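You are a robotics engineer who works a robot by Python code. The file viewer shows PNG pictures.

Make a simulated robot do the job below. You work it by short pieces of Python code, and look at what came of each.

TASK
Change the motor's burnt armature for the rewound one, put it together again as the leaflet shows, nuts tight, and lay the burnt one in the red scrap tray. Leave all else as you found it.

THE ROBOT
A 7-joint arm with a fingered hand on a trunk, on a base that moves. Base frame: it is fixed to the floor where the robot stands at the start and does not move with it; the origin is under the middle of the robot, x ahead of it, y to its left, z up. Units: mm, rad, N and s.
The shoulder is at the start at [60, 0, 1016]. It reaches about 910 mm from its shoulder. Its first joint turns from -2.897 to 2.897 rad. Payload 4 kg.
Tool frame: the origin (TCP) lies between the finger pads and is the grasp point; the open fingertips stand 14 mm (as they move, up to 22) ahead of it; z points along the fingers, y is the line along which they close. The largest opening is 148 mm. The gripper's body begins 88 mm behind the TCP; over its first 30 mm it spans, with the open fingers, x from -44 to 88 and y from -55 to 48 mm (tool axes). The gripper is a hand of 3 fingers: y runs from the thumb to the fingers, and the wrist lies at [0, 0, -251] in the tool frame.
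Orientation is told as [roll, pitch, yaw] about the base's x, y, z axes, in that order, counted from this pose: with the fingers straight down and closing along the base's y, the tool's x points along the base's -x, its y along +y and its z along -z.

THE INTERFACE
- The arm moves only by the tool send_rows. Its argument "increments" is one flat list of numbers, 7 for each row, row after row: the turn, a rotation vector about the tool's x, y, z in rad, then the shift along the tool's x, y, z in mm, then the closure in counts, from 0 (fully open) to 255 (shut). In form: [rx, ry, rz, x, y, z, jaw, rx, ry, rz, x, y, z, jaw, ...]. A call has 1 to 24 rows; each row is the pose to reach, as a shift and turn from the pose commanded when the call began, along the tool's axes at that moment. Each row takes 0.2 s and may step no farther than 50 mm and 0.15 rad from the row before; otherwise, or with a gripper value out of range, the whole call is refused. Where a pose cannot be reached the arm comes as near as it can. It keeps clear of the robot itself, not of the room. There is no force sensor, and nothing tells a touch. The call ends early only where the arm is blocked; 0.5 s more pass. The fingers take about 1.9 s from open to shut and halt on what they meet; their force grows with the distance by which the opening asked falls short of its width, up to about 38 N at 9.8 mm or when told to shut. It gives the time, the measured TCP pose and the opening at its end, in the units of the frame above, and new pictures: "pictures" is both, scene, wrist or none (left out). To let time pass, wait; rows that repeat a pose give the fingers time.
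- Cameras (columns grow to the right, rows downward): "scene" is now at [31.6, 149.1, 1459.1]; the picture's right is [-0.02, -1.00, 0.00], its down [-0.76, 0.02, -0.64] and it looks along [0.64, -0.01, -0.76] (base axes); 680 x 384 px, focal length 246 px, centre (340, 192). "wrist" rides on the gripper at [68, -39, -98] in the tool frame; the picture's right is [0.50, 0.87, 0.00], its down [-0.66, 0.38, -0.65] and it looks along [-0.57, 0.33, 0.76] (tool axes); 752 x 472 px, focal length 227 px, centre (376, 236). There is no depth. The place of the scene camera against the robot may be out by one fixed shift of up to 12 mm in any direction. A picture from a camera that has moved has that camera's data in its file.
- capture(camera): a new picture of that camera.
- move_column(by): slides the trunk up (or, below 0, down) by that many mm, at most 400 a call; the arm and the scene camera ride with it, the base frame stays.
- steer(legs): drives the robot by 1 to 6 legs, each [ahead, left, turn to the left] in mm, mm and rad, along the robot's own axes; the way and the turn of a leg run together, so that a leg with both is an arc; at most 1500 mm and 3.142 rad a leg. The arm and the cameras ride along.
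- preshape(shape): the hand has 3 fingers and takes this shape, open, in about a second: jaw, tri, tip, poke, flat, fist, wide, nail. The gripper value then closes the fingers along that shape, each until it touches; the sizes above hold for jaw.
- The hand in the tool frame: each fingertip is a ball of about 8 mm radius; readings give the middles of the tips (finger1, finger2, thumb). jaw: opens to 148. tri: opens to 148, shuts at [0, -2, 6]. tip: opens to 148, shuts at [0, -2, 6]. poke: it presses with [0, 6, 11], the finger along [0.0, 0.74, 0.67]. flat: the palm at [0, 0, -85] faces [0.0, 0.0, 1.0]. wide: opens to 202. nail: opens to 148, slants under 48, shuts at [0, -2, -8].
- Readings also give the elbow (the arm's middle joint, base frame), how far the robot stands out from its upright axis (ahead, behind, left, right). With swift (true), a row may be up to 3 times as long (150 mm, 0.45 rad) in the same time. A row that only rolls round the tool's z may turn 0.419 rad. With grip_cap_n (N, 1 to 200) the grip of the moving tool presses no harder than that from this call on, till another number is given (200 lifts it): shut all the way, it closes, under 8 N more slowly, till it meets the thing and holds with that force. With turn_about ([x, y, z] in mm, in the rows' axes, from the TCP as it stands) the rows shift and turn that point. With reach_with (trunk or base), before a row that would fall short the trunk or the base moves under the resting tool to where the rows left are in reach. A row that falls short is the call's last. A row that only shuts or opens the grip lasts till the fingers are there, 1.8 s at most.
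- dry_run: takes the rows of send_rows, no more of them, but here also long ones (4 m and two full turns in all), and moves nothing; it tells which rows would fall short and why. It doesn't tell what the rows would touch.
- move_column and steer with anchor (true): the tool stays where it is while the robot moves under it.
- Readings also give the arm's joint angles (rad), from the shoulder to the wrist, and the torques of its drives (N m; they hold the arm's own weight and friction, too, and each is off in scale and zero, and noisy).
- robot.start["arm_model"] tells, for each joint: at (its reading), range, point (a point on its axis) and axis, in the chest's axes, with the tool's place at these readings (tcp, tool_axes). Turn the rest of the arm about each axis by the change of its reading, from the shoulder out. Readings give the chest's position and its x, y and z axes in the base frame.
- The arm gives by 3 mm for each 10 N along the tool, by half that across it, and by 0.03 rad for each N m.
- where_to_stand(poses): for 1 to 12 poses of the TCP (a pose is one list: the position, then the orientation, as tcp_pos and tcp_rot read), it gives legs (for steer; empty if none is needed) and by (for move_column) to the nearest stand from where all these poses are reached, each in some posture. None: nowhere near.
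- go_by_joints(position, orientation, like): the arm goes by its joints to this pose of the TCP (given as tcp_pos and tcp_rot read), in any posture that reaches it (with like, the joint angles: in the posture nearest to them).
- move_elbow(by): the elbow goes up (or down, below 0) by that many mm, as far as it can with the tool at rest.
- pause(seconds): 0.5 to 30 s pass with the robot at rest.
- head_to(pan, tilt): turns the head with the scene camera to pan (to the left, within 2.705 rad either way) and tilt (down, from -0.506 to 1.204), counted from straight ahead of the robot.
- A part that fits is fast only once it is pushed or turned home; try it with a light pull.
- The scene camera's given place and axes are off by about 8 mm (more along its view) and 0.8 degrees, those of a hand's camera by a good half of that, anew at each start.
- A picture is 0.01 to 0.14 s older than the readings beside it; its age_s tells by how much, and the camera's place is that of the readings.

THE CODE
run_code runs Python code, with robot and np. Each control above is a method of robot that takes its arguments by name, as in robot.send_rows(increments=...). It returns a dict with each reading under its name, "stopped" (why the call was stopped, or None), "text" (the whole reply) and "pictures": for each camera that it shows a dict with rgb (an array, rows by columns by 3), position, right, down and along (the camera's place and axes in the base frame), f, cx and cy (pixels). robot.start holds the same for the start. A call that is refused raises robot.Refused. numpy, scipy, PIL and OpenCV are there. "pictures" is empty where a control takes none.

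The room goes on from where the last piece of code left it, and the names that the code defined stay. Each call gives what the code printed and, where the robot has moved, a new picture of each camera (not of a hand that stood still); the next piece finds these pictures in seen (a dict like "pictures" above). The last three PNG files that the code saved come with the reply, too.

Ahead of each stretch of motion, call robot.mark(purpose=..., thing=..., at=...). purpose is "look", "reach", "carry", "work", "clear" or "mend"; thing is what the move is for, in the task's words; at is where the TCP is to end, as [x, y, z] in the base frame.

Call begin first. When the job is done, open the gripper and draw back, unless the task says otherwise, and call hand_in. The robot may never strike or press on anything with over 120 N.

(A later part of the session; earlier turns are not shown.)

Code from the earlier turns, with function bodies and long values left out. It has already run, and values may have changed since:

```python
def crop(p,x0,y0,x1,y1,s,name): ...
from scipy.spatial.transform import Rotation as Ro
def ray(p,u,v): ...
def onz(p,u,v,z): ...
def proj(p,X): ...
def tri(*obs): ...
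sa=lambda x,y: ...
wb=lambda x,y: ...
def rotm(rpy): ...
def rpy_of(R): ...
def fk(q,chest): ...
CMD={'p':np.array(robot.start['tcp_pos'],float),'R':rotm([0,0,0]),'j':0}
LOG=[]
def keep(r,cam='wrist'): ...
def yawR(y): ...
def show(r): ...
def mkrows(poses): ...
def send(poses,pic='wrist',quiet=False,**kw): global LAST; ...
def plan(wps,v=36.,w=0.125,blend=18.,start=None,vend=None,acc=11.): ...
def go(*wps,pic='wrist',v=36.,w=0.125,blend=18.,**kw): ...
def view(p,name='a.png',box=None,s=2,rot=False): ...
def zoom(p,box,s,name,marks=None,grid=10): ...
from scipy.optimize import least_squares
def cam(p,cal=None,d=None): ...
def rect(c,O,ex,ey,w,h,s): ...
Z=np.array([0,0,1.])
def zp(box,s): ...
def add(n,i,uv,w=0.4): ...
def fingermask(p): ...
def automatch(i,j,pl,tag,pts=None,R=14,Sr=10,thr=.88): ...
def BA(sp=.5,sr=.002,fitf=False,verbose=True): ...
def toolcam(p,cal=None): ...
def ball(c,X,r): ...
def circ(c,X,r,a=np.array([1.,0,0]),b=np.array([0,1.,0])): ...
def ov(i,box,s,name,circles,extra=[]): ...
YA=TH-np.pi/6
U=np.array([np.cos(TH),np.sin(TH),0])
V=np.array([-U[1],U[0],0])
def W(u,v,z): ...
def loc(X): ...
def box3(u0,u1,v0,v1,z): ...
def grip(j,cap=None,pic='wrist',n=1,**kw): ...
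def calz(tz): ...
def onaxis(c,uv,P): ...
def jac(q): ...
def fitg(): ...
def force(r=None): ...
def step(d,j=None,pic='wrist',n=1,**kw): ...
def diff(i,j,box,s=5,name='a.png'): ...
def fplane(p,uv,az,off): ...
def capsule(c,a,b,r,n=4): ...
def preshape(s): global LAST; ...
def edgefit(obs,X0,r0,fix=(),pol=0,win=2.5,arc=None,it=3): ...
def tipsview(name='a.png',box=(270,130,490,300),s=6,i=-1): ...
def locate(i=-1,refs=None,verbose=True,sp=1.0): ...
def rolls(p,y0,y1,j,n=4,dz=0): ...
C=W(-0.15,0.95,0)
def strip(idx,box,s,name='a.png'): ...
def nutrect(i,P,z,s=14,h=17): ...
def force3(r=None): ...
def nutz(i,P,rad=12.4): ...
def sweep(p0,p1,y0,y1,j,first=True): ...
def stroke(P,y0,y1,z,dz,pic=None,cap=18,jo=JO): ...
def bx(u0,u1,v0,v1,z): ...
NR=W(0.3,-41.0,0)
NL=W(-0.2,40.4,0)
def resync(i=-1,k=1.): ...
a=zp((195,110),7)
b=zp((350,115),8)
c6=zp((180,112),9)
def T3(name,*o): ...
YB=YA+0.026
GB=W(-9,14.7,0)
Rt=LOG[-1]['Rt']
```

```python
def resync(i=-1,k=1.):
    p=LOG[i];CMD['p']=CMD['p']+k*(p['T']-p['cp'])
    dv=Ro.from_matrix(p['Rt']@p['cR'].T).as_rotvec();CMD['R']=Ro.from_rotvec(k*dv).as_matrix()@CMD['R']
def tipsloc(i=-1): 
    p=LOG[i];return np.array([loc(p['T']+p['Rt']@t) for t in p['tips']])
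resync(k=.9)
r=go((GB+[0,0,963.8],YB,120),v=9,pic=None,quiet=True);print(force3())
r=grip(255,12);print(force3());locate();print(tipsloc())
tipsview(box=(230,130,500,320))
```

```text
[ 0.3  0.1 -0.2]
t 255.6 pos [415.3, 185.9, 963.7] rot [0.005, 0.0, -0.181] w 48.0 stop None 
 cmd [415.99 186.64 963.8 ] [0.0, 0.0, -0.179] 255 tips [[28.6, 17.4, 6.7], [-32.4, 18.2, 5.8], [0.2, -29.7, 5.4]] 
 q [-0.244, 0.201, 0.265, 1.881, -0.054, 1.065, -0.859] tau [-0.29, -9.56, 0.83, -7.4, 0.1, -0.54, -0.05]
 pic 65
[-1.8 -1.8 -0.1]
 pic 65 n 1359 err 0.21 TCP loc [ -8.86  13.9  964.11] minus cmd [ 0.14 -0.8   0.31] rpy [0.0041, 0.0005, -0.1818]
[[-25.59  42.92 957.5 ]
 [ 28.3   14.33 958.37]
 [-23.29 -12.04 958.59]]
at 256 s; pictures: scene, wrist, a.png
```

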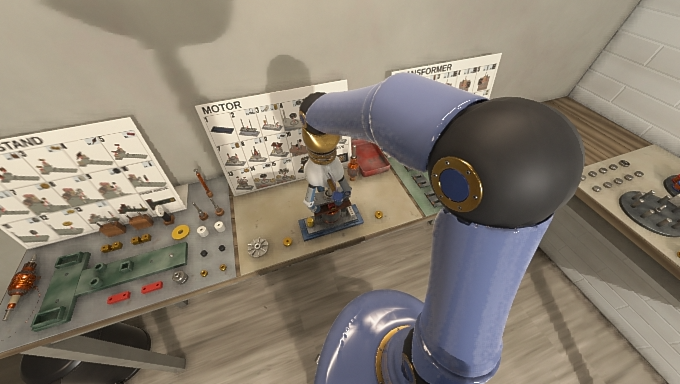

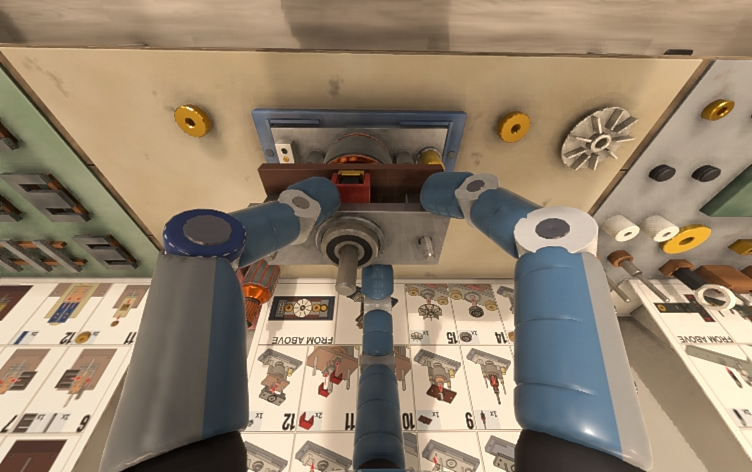

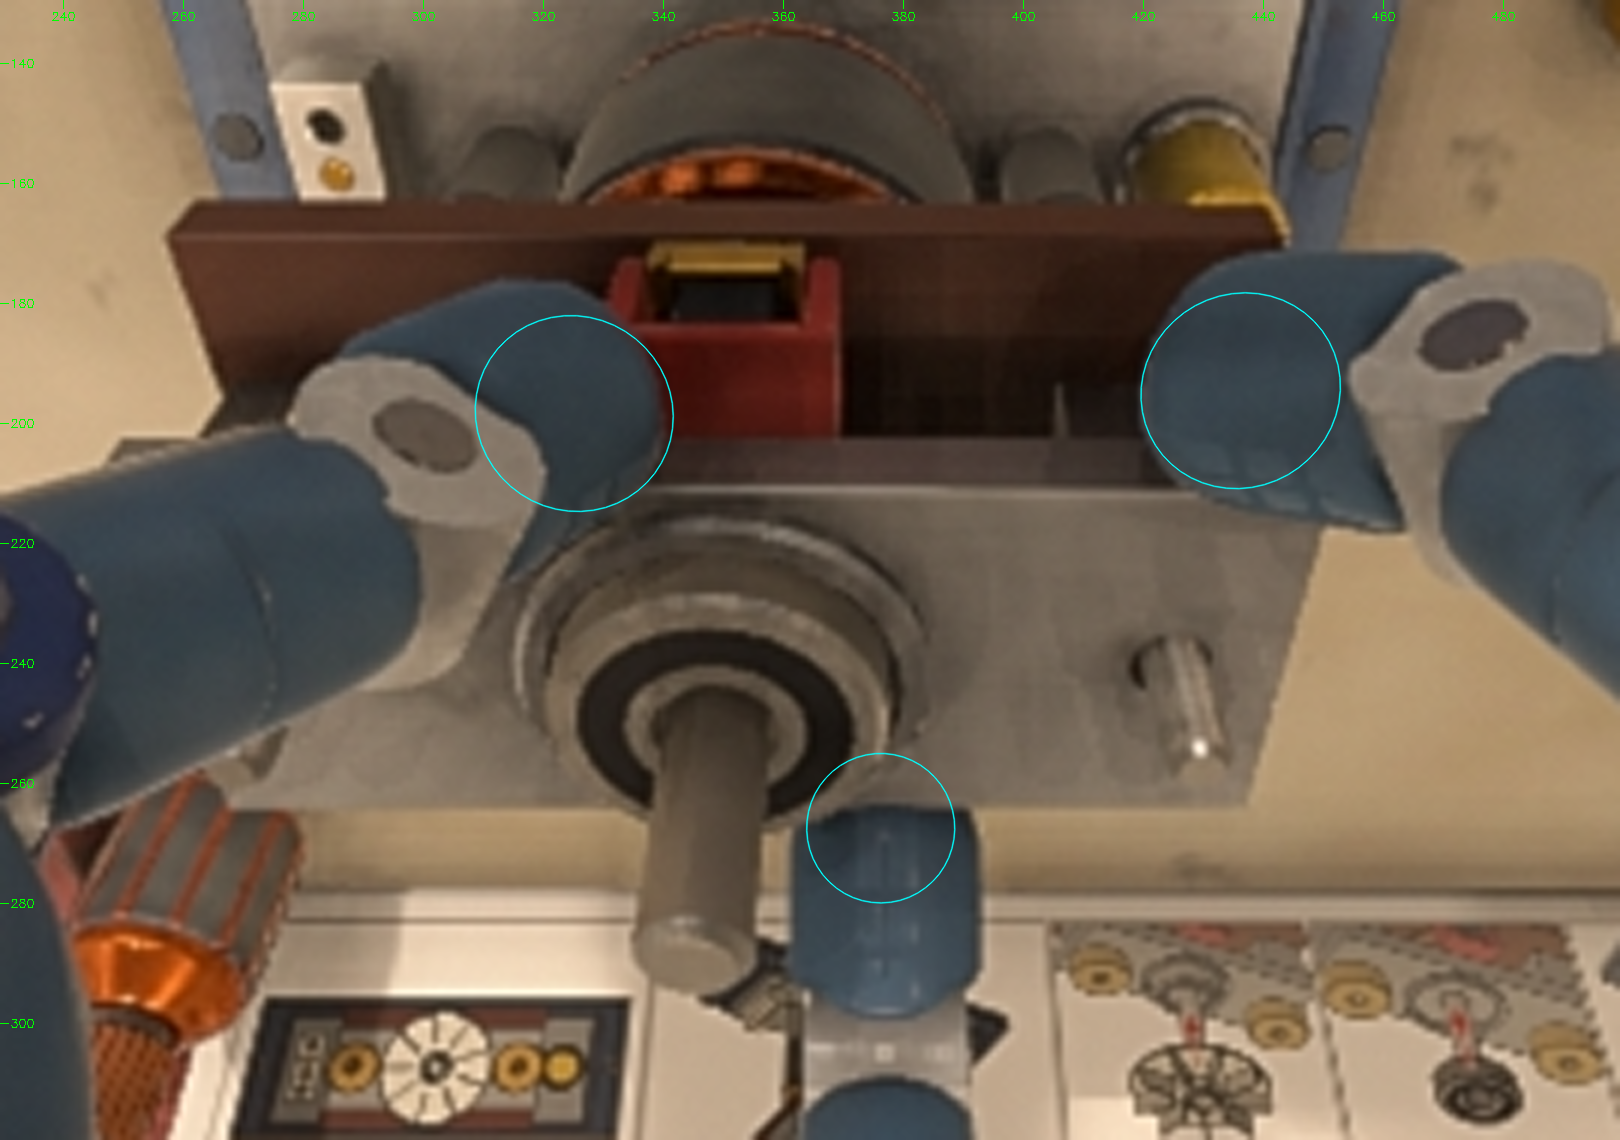

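```python
BRG0=len(LOG)-1
robot.mark(purpose='work',thing='top bracket',at=(GB+[0,0,972]).tolist())
r=go((GB+[0,0,972],YB,255),v=3);print(force3());locate();print(tipsloc())
tipsview(box=(230,130,500,320))
```

```text
t 256.7 pos [416.0, 185.0, 972.3] rot [0.004, 0.001, -0.185] w 35.7 stop None 
 cmd [415.99 186.64 972.  ] [0.0, 0.0, -0.179] 255.0 tips [[28.6, 17.4, 6.7], [-31.6, 18.0, 6.4], [-0.7, -19.3, 7.1]] 
 q [-0.243, 0.194, 0.265, 1.862, -0.052, 1.091, -0.862] tau [-0.19, -9.13, 0.78, -7.77, 0.05, -0.9, -0.08]
 pic 66
[-3.2 -2.3  0.8]
 pic 66 n 1405 err 0.19 TCP loc [ -8.43  12.89 972.19] minus cmd [ 0.57 -1.81  0.19] rpy [0.0031, 0.0012, -0.183]
[[-25.12  41.92 965.58]
 [ 27.94  13.48 965.81]
 [-17.1   -4.35 965.03]]
at 257 s; pictures: scene, wrist, a.png
```

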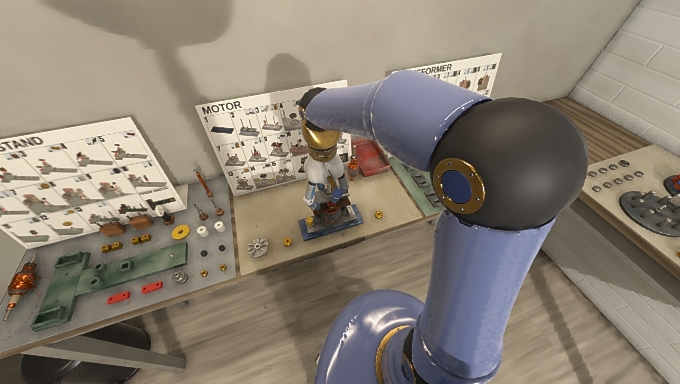

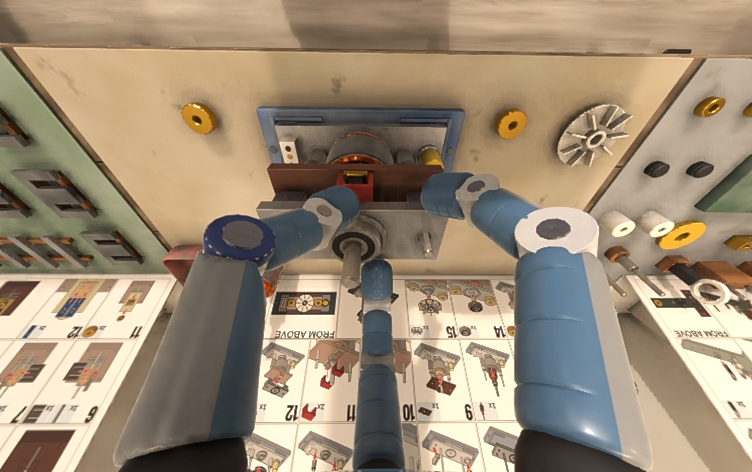

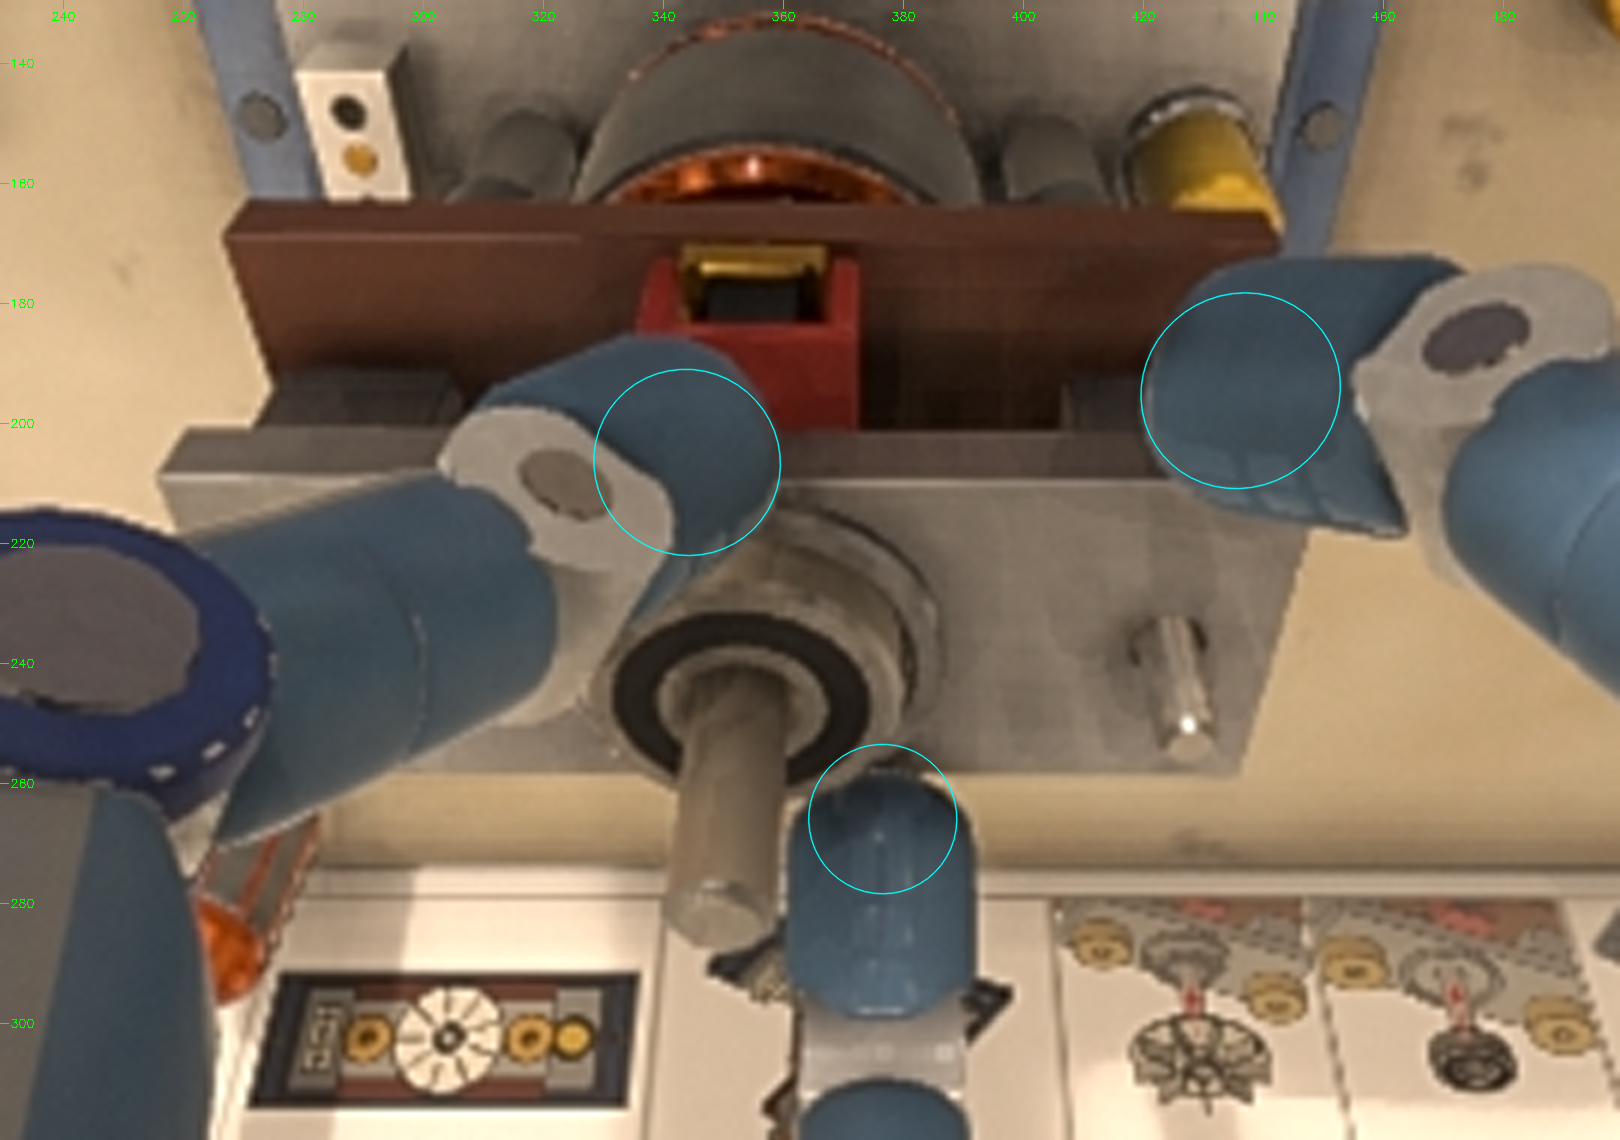

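```python
robot.mark(purpose='mend',thing='top bracket',at=(GB+[0,0,972]).tolist())
p=CMD['p'].copy()
r=send([(p+[0,0,.0],CMD['R'],185),(p,CMD['R'],165),(p,CMD['R'],125)]);print(force3());locate();print(tipsloc())
ov(len(LOG)-1,(240,100,480,300),6,'a.png',[(W(0,0,995),4),(NL+[0,0,976],2.3),(NR+[0,0,976],2.3)],[bx(-19.5,19.5,-51.7,51.7,961.5),bx(-29.5,29.5,-51.5,51.5,937),bx(-26.5,26.5,-76,76,847)])
ov(64,(240,100,480,300),6,'b.png',[(W(0,0,995),4),(NL+[0,0,976],2.3),(NR+[0,0,976],2.3)],[bx(-19.5,19.5,-51.7,51.7,961.5),bx(-29.5,29.5,-51.5,51.5,937),bx(-26.5,26.5,-76,76,847)])
```

```text
t 258.1 pos [417.4, 186.6, 972.9] rot [0.003, 0.0, -0.178] w 76.0 stop None 
 cmd [415.99 186.64 972.  ] [0.0, 0.0, -0.179] 125 tips [[40.3, 22.9, 6.0], [-40.8, 24.6, 6.4], [-0.4, -45.0, 6.3]] 
 q [-0.243, 0.194, 0.265, 1.864, -0.052, 1.089, -0.864] tau [-0.14, -9.18, 0.45, -6.89, -0.02, 0.1, -0.01]
 pic 67
[-0.  -0.1 -0.3]
 pic 67 n 1508 err 0.19 TCP loc [ -7.86  13.76 971.98] minus cmd [ 1.14 -0.94 -0.02] rpy [0.0047, 0.0004, -0.1805]
[[-32.26  53.19 966.11]
 [ 39.75  15.84 965.68]
 [-29.05 -25.91 965.47]]
at 258 s; pictures: scene, wrist, a.png, b.png
```

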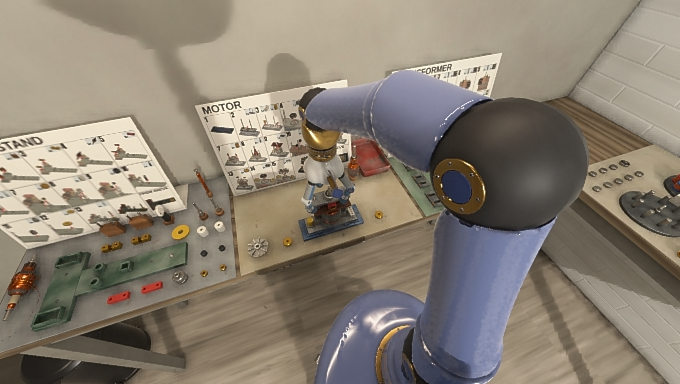

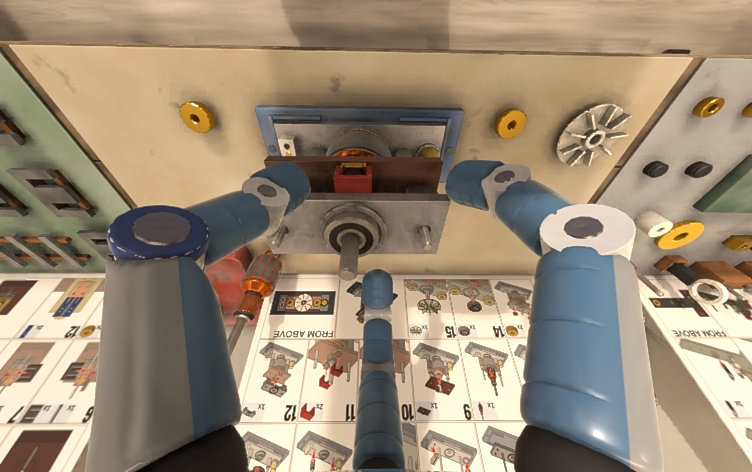

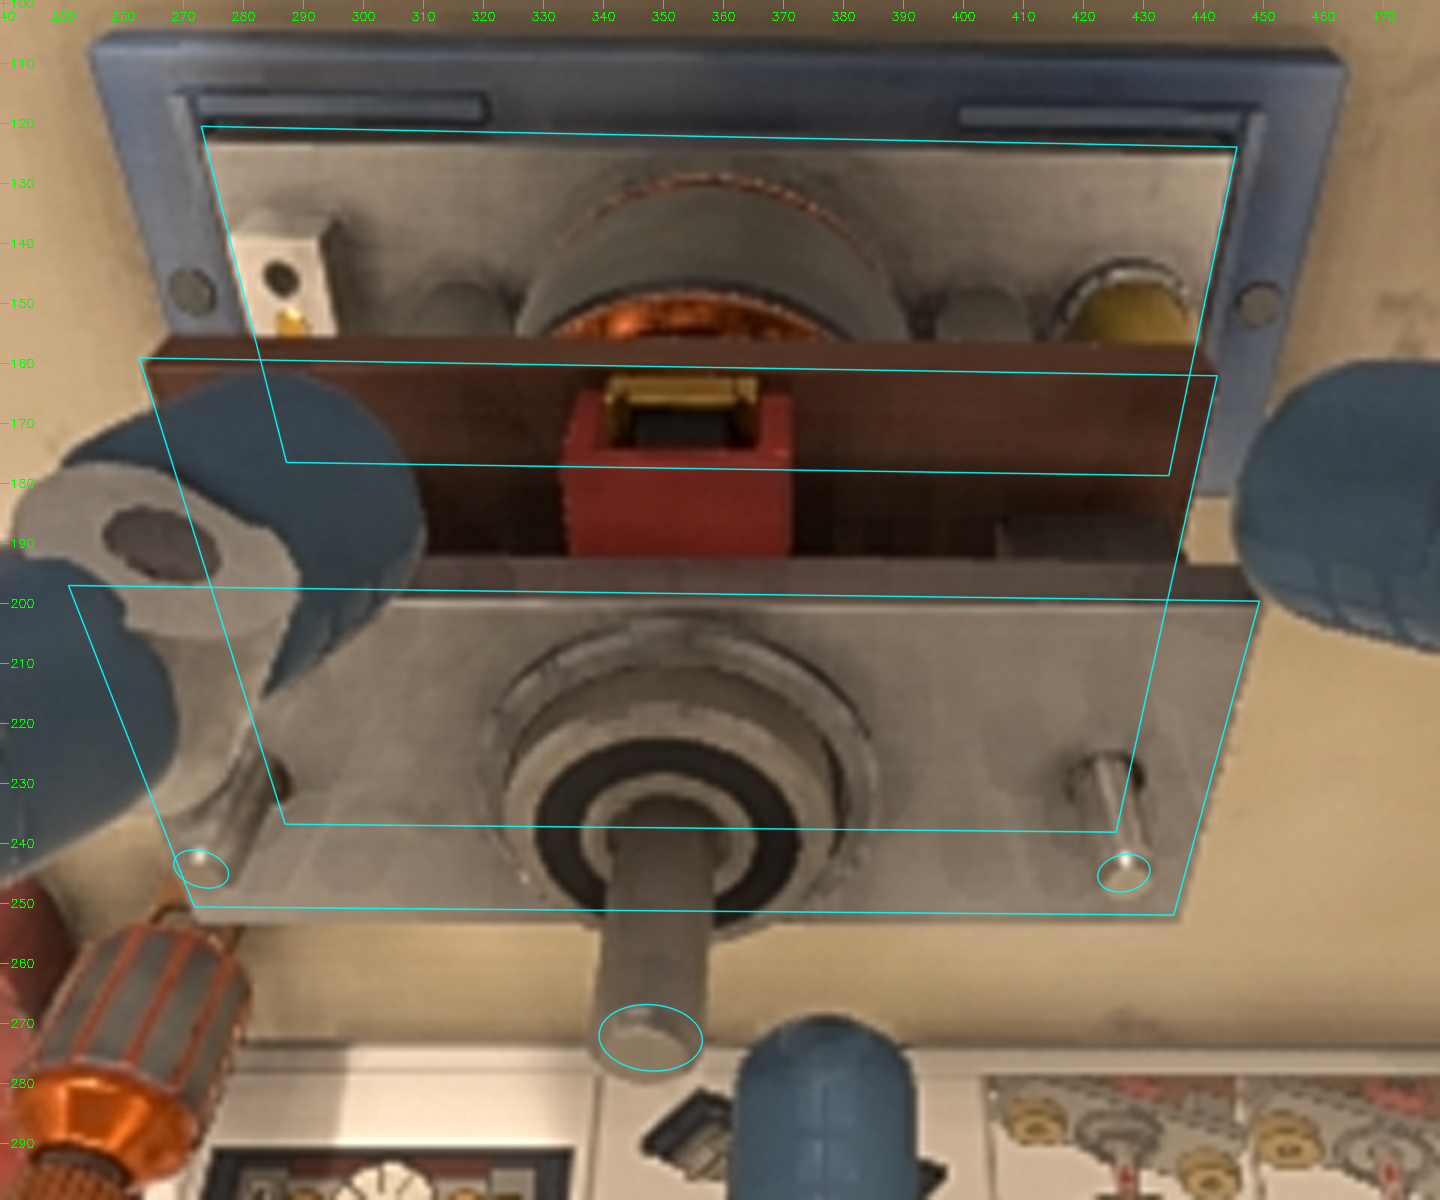

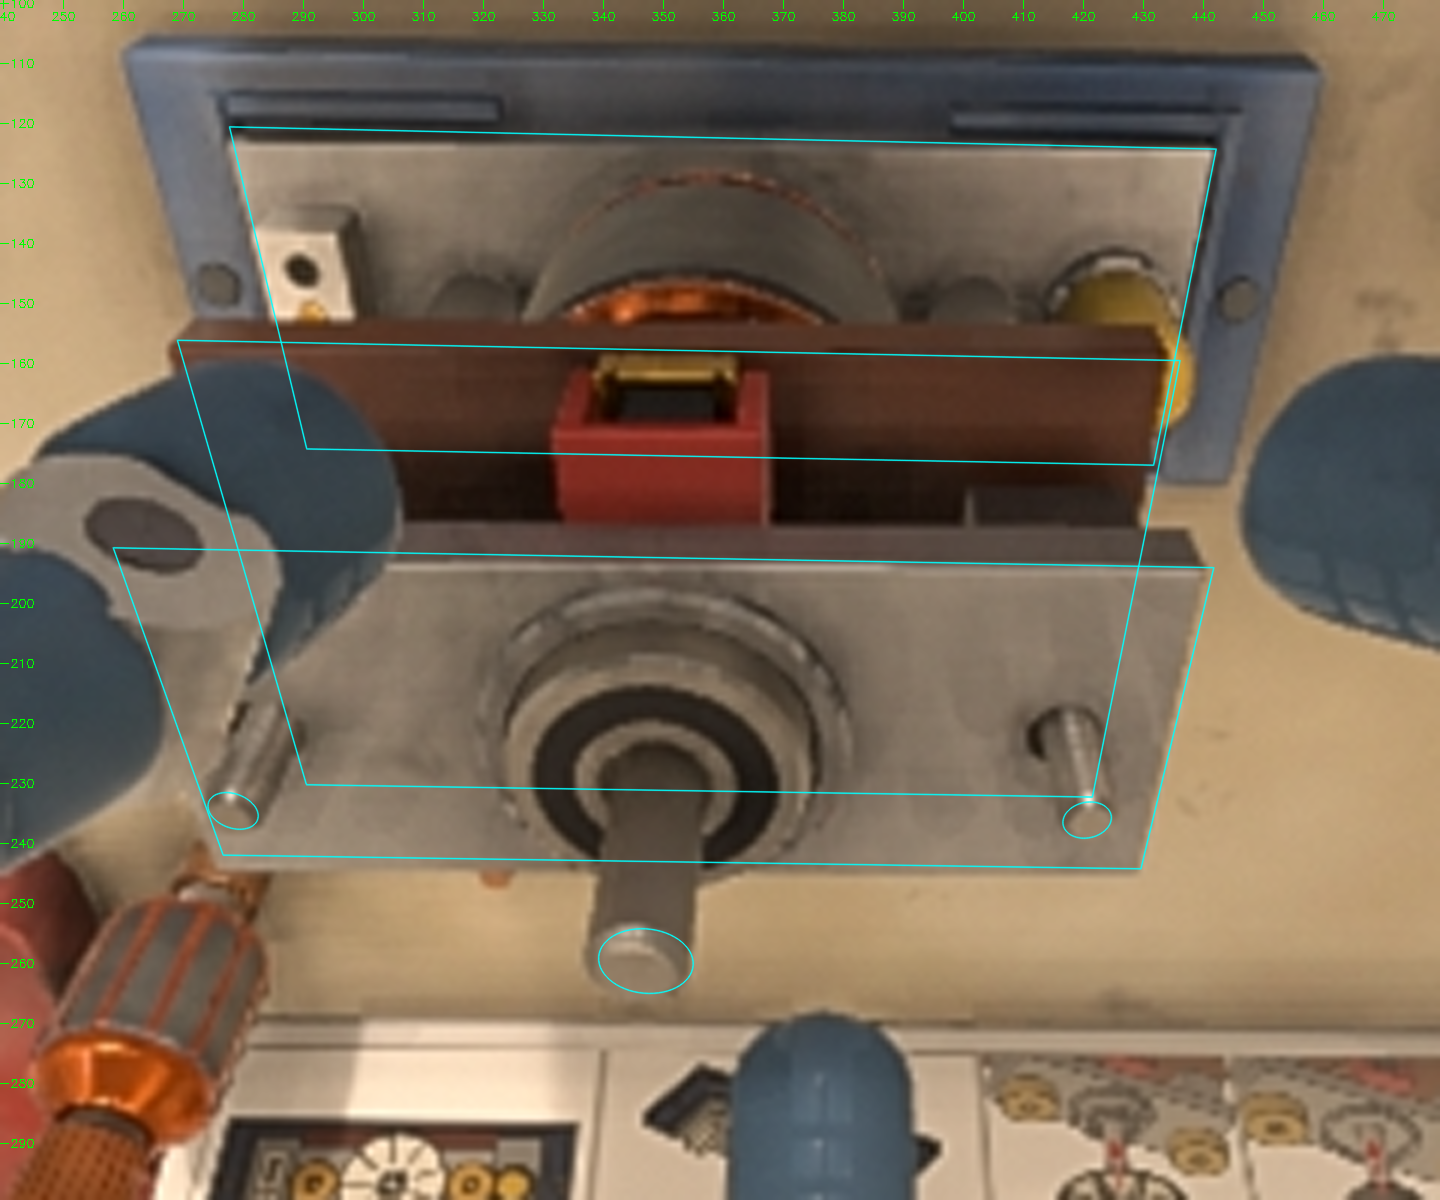

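```python
resync(k=.9)
YC=0.329-np.pi/2;GB=W(9.3,15.3,0)
robot.mark(purpose='mend',thing='top bracket',at=(GB+[0,0,964.3]).tolist())
r=go((W(-8,14.5,996),YB,125,14),(GB+[0,0,997],YC,125),(GB+[0,0,982],YC,125,10),blend=6,w=.145);locate();print(tipsloc())
tipsview(box=(230,110,500,300))
```

```text
t 261.2 pos [433.9, 193.5, 981.7] rot [-0.006, -0.002, -1.235] w 75.9 stop None 
 cmd [433.18 192.95 982.  ] [0.0, 0.0, -1.242] 125.0 tips [[40.3, 22.9, 6.0], [-39.6, 22.9, 6.2], [-0.4, -45.0, 6.3]] 
 q [-0.342, 0.234, 0.157, 1.772, -0.042, 1.145, 0.178] tau [-0.09, -10.73, 0.59, -6.3, 0.02, 0.07, -0.03]
 pic 68
 pic 68 n 541 err 0.29 TCP loc [  9.11  14.43 981.61] minus cmd [-0.19 -0.87 -0.39] rpy [-0.0064, -0.002, -1.2353]
[[ 31.3   55.09 975.38]
 [ 32.62 -24.8  975.34]
 [-35.92  13.27 975.59]]
at 261 s; pictures: scene, wrist, a.png
```

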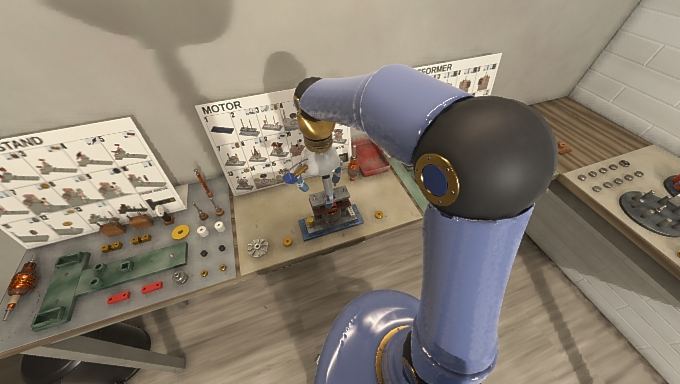

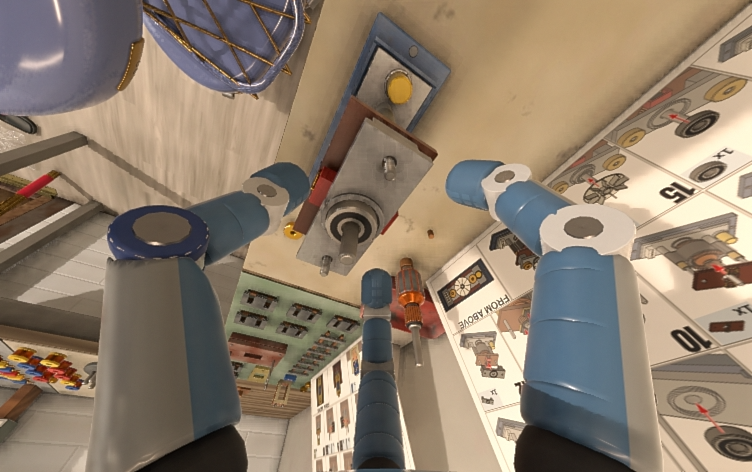

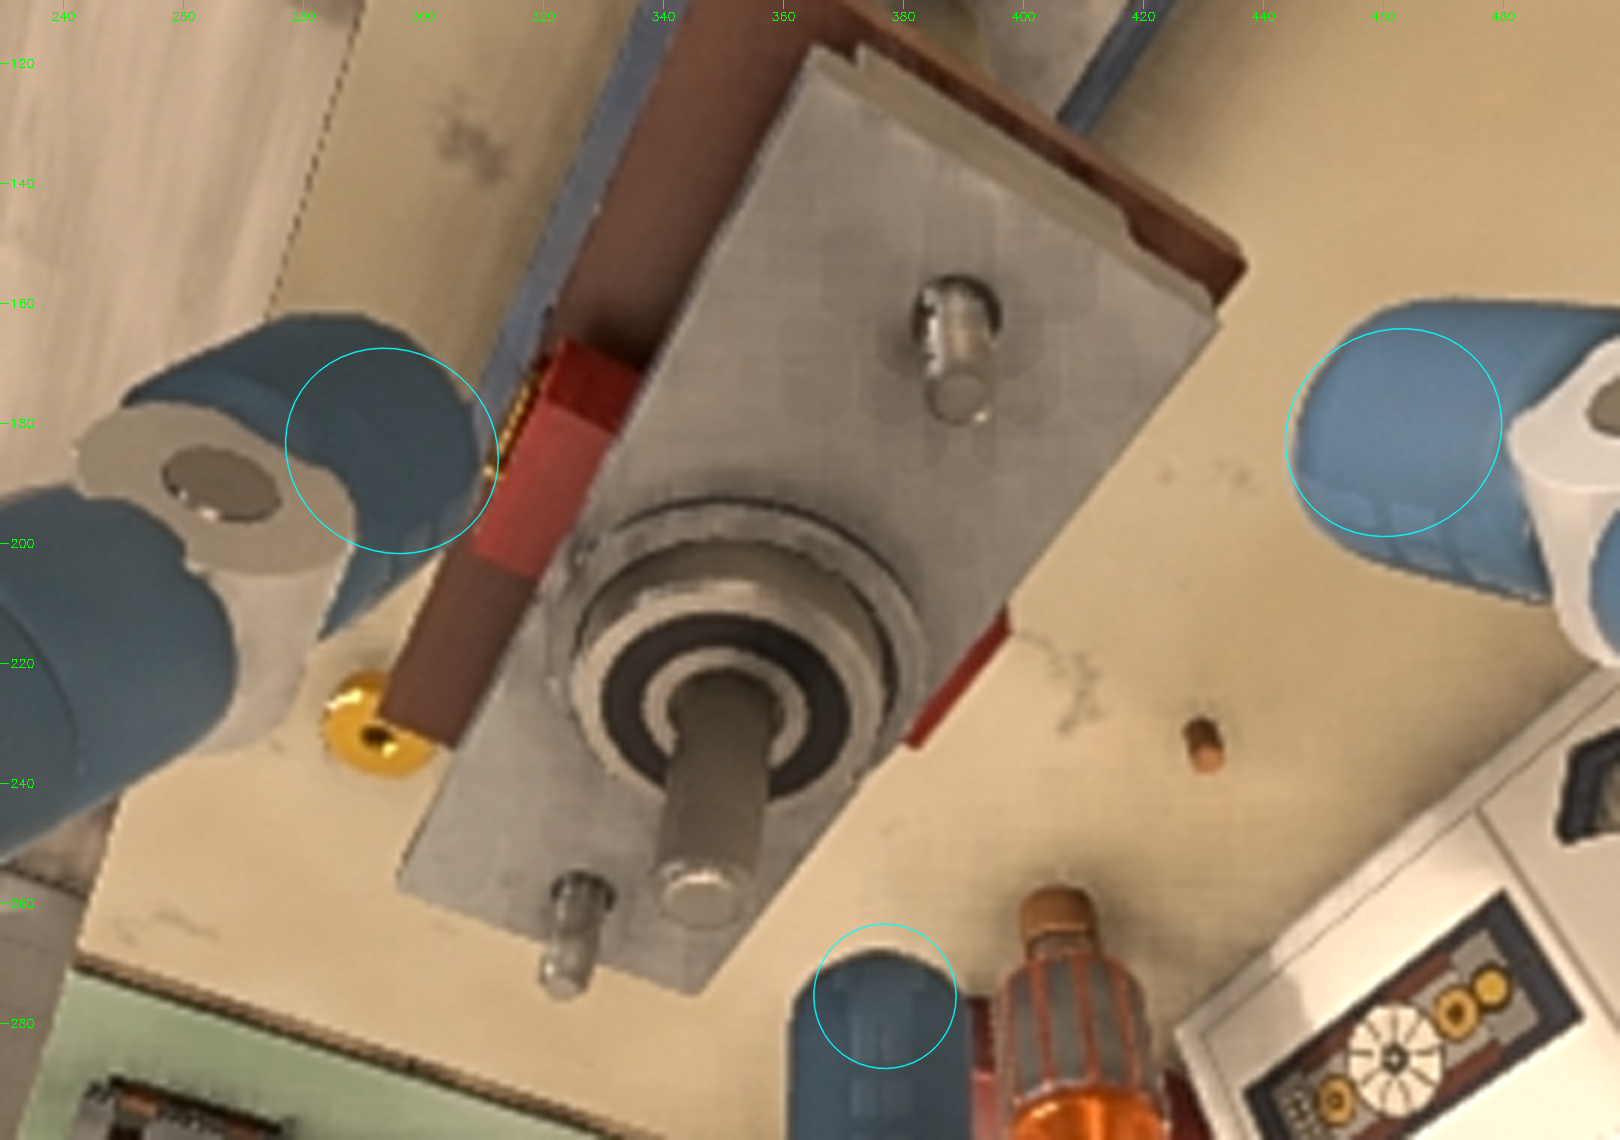

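```python
a=zp((230,110),6);c=cam(LOG[68])
for n,q in[('FL',(812,62)),('BL',(1222,324)),('FR',(396,884)),('BR',(696,996))]: print(n,loc(onz(c,*a(*q),961.5)))
b=zp((240,100),6)
T3('shaft',(68,a(704,893)),(67,b(648,1046)));T3('studL',(68,a(960,397)),(67,b(1127,873)));T3('studR',(68,a(564,981)),(67,b(200,866)))
T3('BL',(68,a(1222,324)),(67,b(1180,921)))
for n,q in[('capF L',(547,402)),('capF R',(471,550)),('capB L',(1012,630)),('capB R',(915,748))]: print(n,loc(onz(c,*a(*q),951.5)))
resync(k=.6)
r=go((GB+[0,0,964.2],YC,125),v=9,pic=None,quiet=True);print(force3())
r=grip(255,14);print(force3());locate();print(tipsloc())
tipsview(box=(230,110,500,300))
```

```text
FL [-19.89  52.04 961.5 ]
BL [ 20.15  51.99 961.5 ]
FR [-18.85 -51.45 961.5 ]
BR [ 20.73 -51.9  961.5 ]
shaft [  0.23  -0.11 995.51] 0.2
studL [  0.03  40.66 975.97] 0.4
studR [  0.9  -41.55 974.95] 0.1
BL [ 19.71  52.24 962.33] 0.2
capF L [-26.38  10.11 951.5 ]
capF R [-26.93  -9.72 951.5 ]
capB L [ 27.6   10.86 951.5 ]
capB R [ 27.45  -9.06 951.5 ]
[-0.3 -0.2  0.5]
t 263.6 pos [433.7, 193.4, 963.9] rot [0.006, 0.003, -1.246] w 51.0 stop None 
 cmd [433.18 192.95 964.2 ] [0.0, 0.0, -1.242] 255 tips [[25.1, 16.3, 5.1], [-27.0, 16.4, 4.9], [0.3, -33.7, 6.1]] 
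 q [-0.342, 0.244, 0.157, 1.813, -0.04, 1.082, 0.187] tau [0.0, -10.55, 0.35, -6.48, -0.08, -0.12, 0.0]
 pic 69
[-0.5 -0.2  0.1]
 pic 69 n 466 err 0.34 TCP loc [  9.25  14.98 964.71] minus cmd [-0.05 -0.32  0.51] rpy [0.0056, 0.0031, -1.2438]
[[ 25.38  40.22 959.78]
 [ 25.89 -11.88 959.82]
 [-24.42  15.03 958.42]]
at 264 s; pictures: scene, wrist, a.png
```

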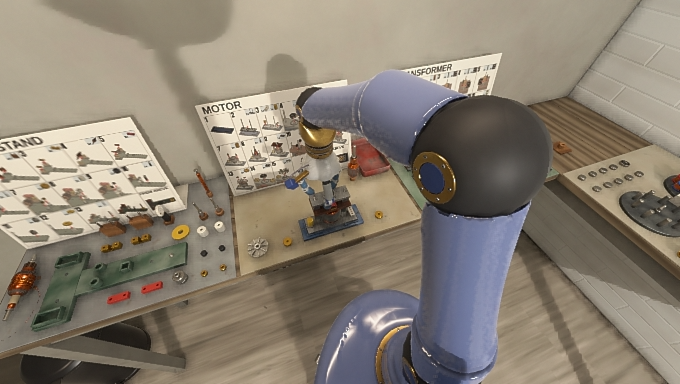

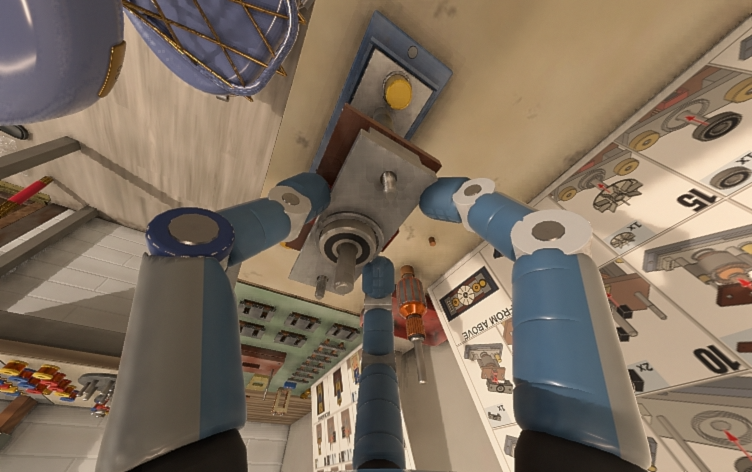

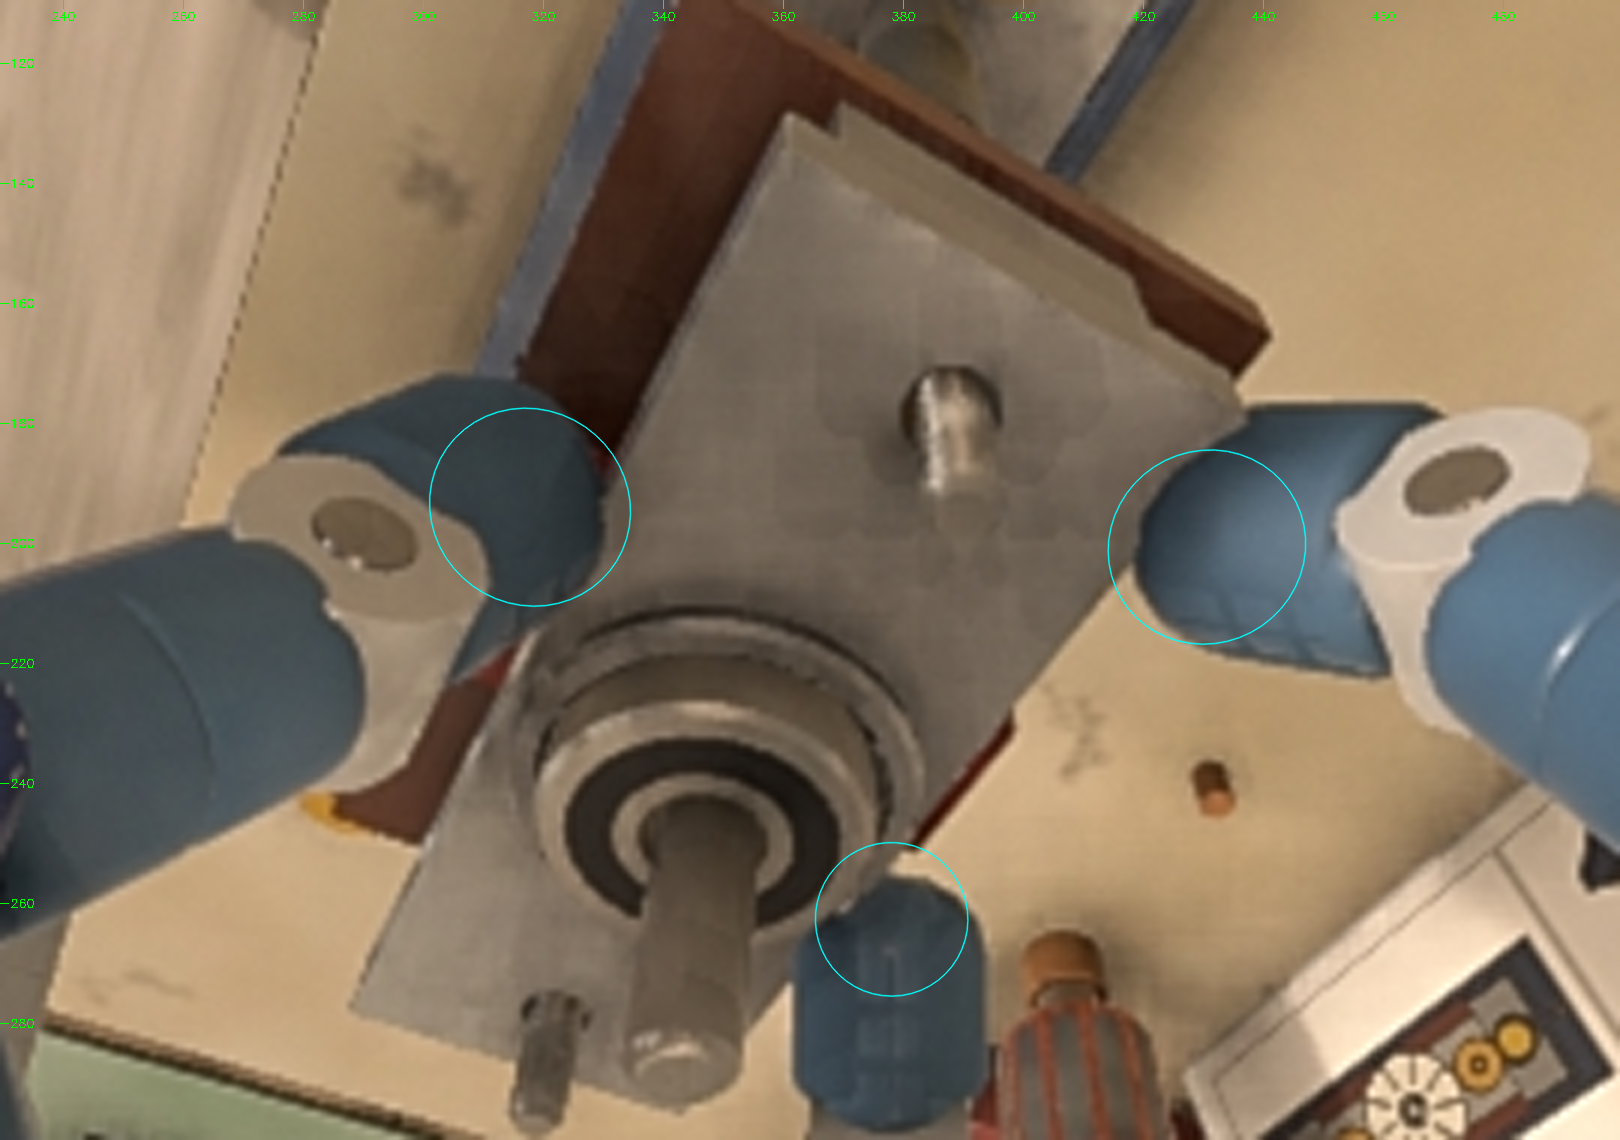

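```python
BRG0=len(LOG)-1
robot.mark(purpose='work',thing='top bracket',at=(GB+[0,0,970.5]).tolist())
r=go((GB+[0,0,970.5],YC,255),v=2.5);print(force3());locate();print(tipsloc())
strip([BRG0,-1],(280,110,460,300),5)
```

```text
t 264.6 pos [433.4, 194.1, 969.3] rot [0.007, 0.004, -1.242] w 43.0 stop None 
 cmd [433.18 192.95 970.5 ] [0.0, 0.0, -1.242] 255.0 tips [[12.8, 15.9, 3.0], [-15.1, 16.8, 2.7], [-0.3, -31.3, 5.7]] 
 q [-0.342, 0.239, 0.157, 1.805, -0.04, 1.094, 0.185] tau [-0.41, -11.66, 0.84, -7.19, 0.29, 0.17, 0.01]
 pic 70
[ 1.1 -0.8 -3.1]
 pic 70 n 481 err 0.36 TCP loc [ 10.16  15.13 969.79] minus cmd [ 0.86 -0.17 -0.71] rpy [0.0071, 0.0036, -1.2429]
[[ 25.96  28.08 966.95]
 [ 27.11   0.19 967.15]
 [-21.1   14.57 963.86]]
at 265 s; pictures: scene, wrist, a.png
```

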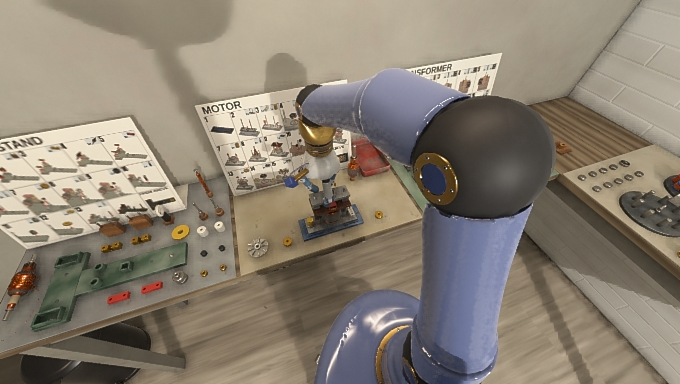

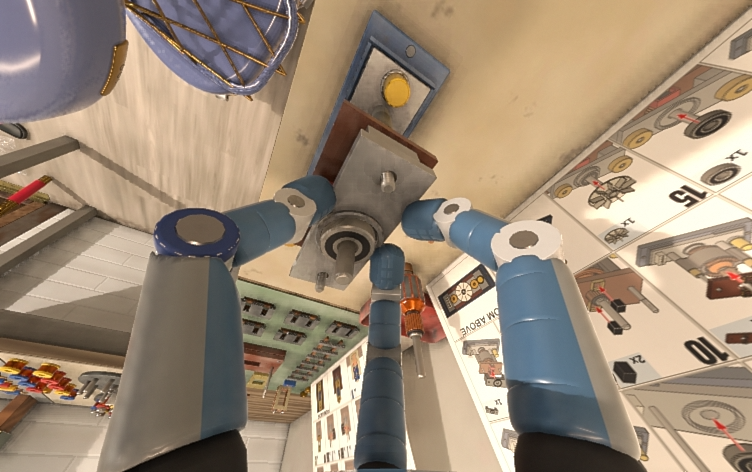

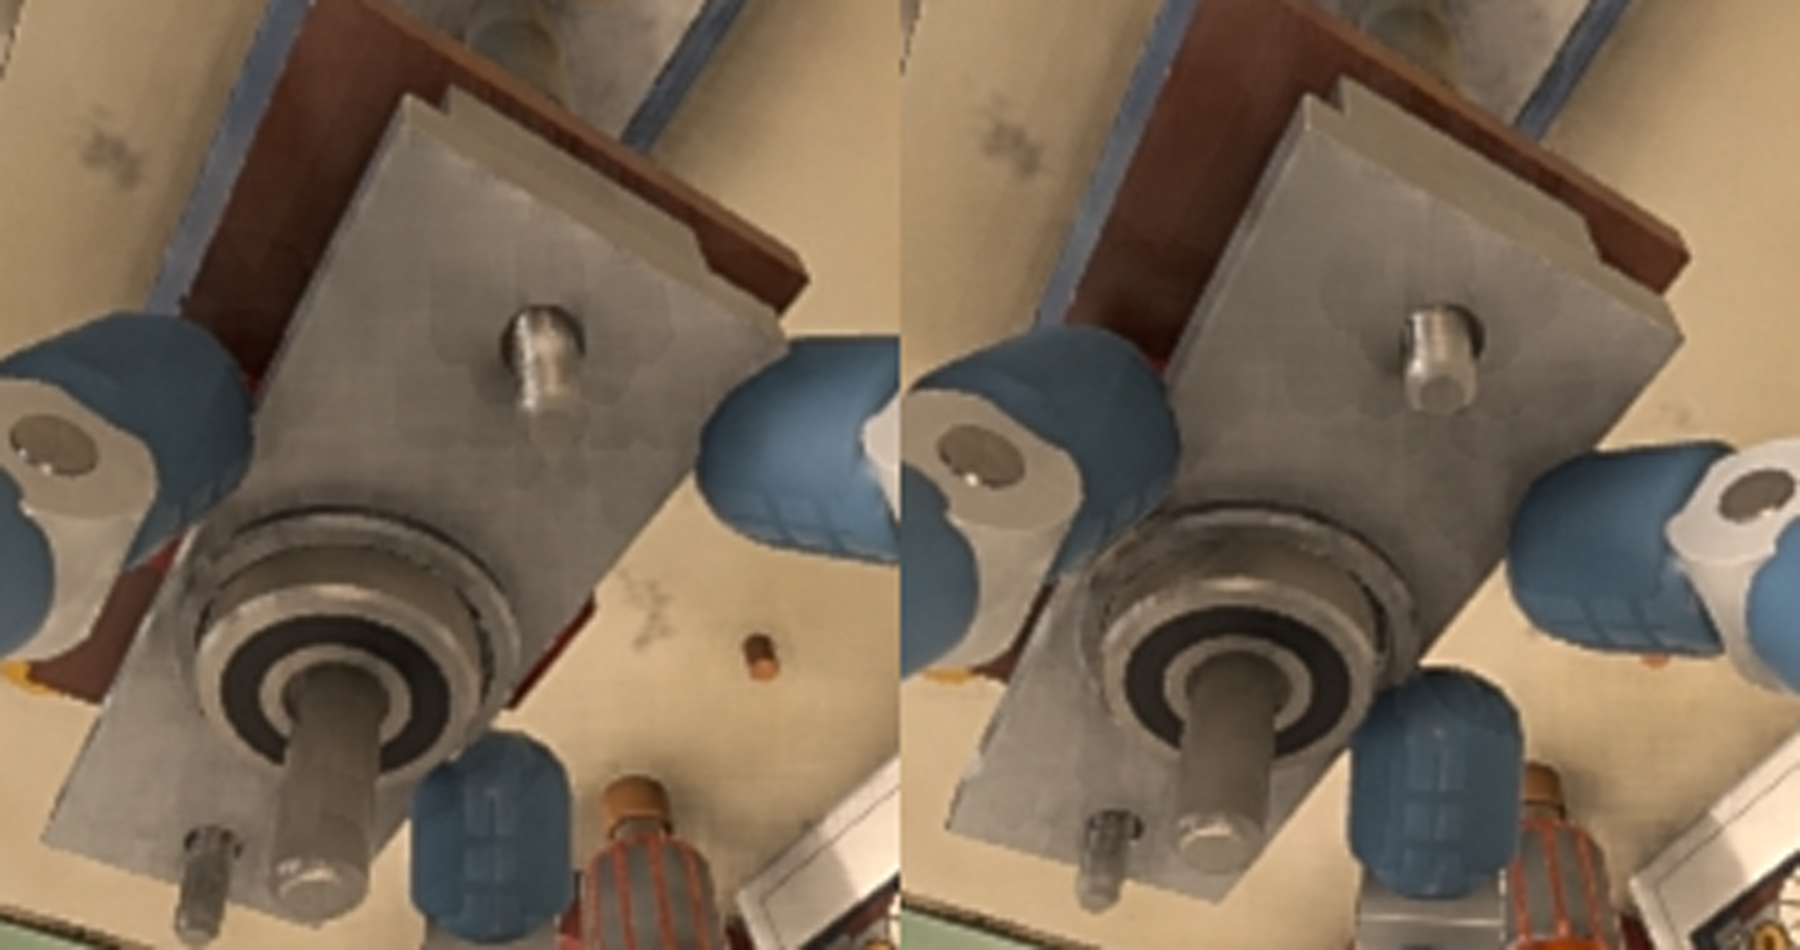

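```python
def fitpose(i,model,uvs,x0=None,prior=(5,5,50,.1,.1,.1)):
    """pose (in motor frame) of a rigid part from model points (u,v,z rel. origin) and pixels"""
    c=cam(LOG[i]);Bm=np.array([U,V,Z]).T;model=np.array(model,float);uvs=np.array(uvs,float);x0=np.array(x0,float)
    def pts(x): return C+(Ro.from_rotvec(x[3:]).apply(model)+x[:3])@Bm.T
    o=least_squares(lambda x:np.r_[(proj(c,pts(x))-uvs).ravel()/.4,(x-x0)/prior],x0,x_scale=[1,1,1,.02,.02,.02])
    print(' pose',o.x[:3],np.round(o.x[3:],3).tolist(),'err',np.round(np.abs(proj(c,pts(o.x))-uvs).max(),2));return o.x
BRM=[(-19.8,51.8,0),(19.8,51.8,0),(-19.8,-51.8,0),(19.8,-51.8,0),(0,41.1,0),(0,-41.1,0)]
s0=lambda x,y:(280+x/5-.5,110+y/5-.5);s1=lambda x,y:s0(x-900,y)
a=zp((230,110),6)
fitpose(68,BRM,[a(812,62),a(1222,324),a(396,884),a(696,996),a(957,315),a(582,895)],[0,0,961.5,0,0,0])
fitpose(69,BRM,[s0(408,128),s0(790,345),s0(43,840),s0(320,928),s0(543,345),s0(213,845)],[0,0,961.5,0,0,0])
fitpose(70,BRM,[s1(1308,128),s1(1685,338),s1(946,825),s1(1215,903),s1(1443,340),s1(1113,828)],[0,0,961.5,0,0,0])
tipsview(box=(260,110,490,300))
```

```text
pose [  0.33   0.35 962.12] [0.003, -0.02, 0.008] err 0.54
 pose [  0.62  -0.55 961.13] [-0.005, 0.002, 0.007] err 0.62
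 pose [  1.28  -0.47 964.19] [0.018, 0.045, 0.002] err 0.64
at 265 s; pictures: a.png
```

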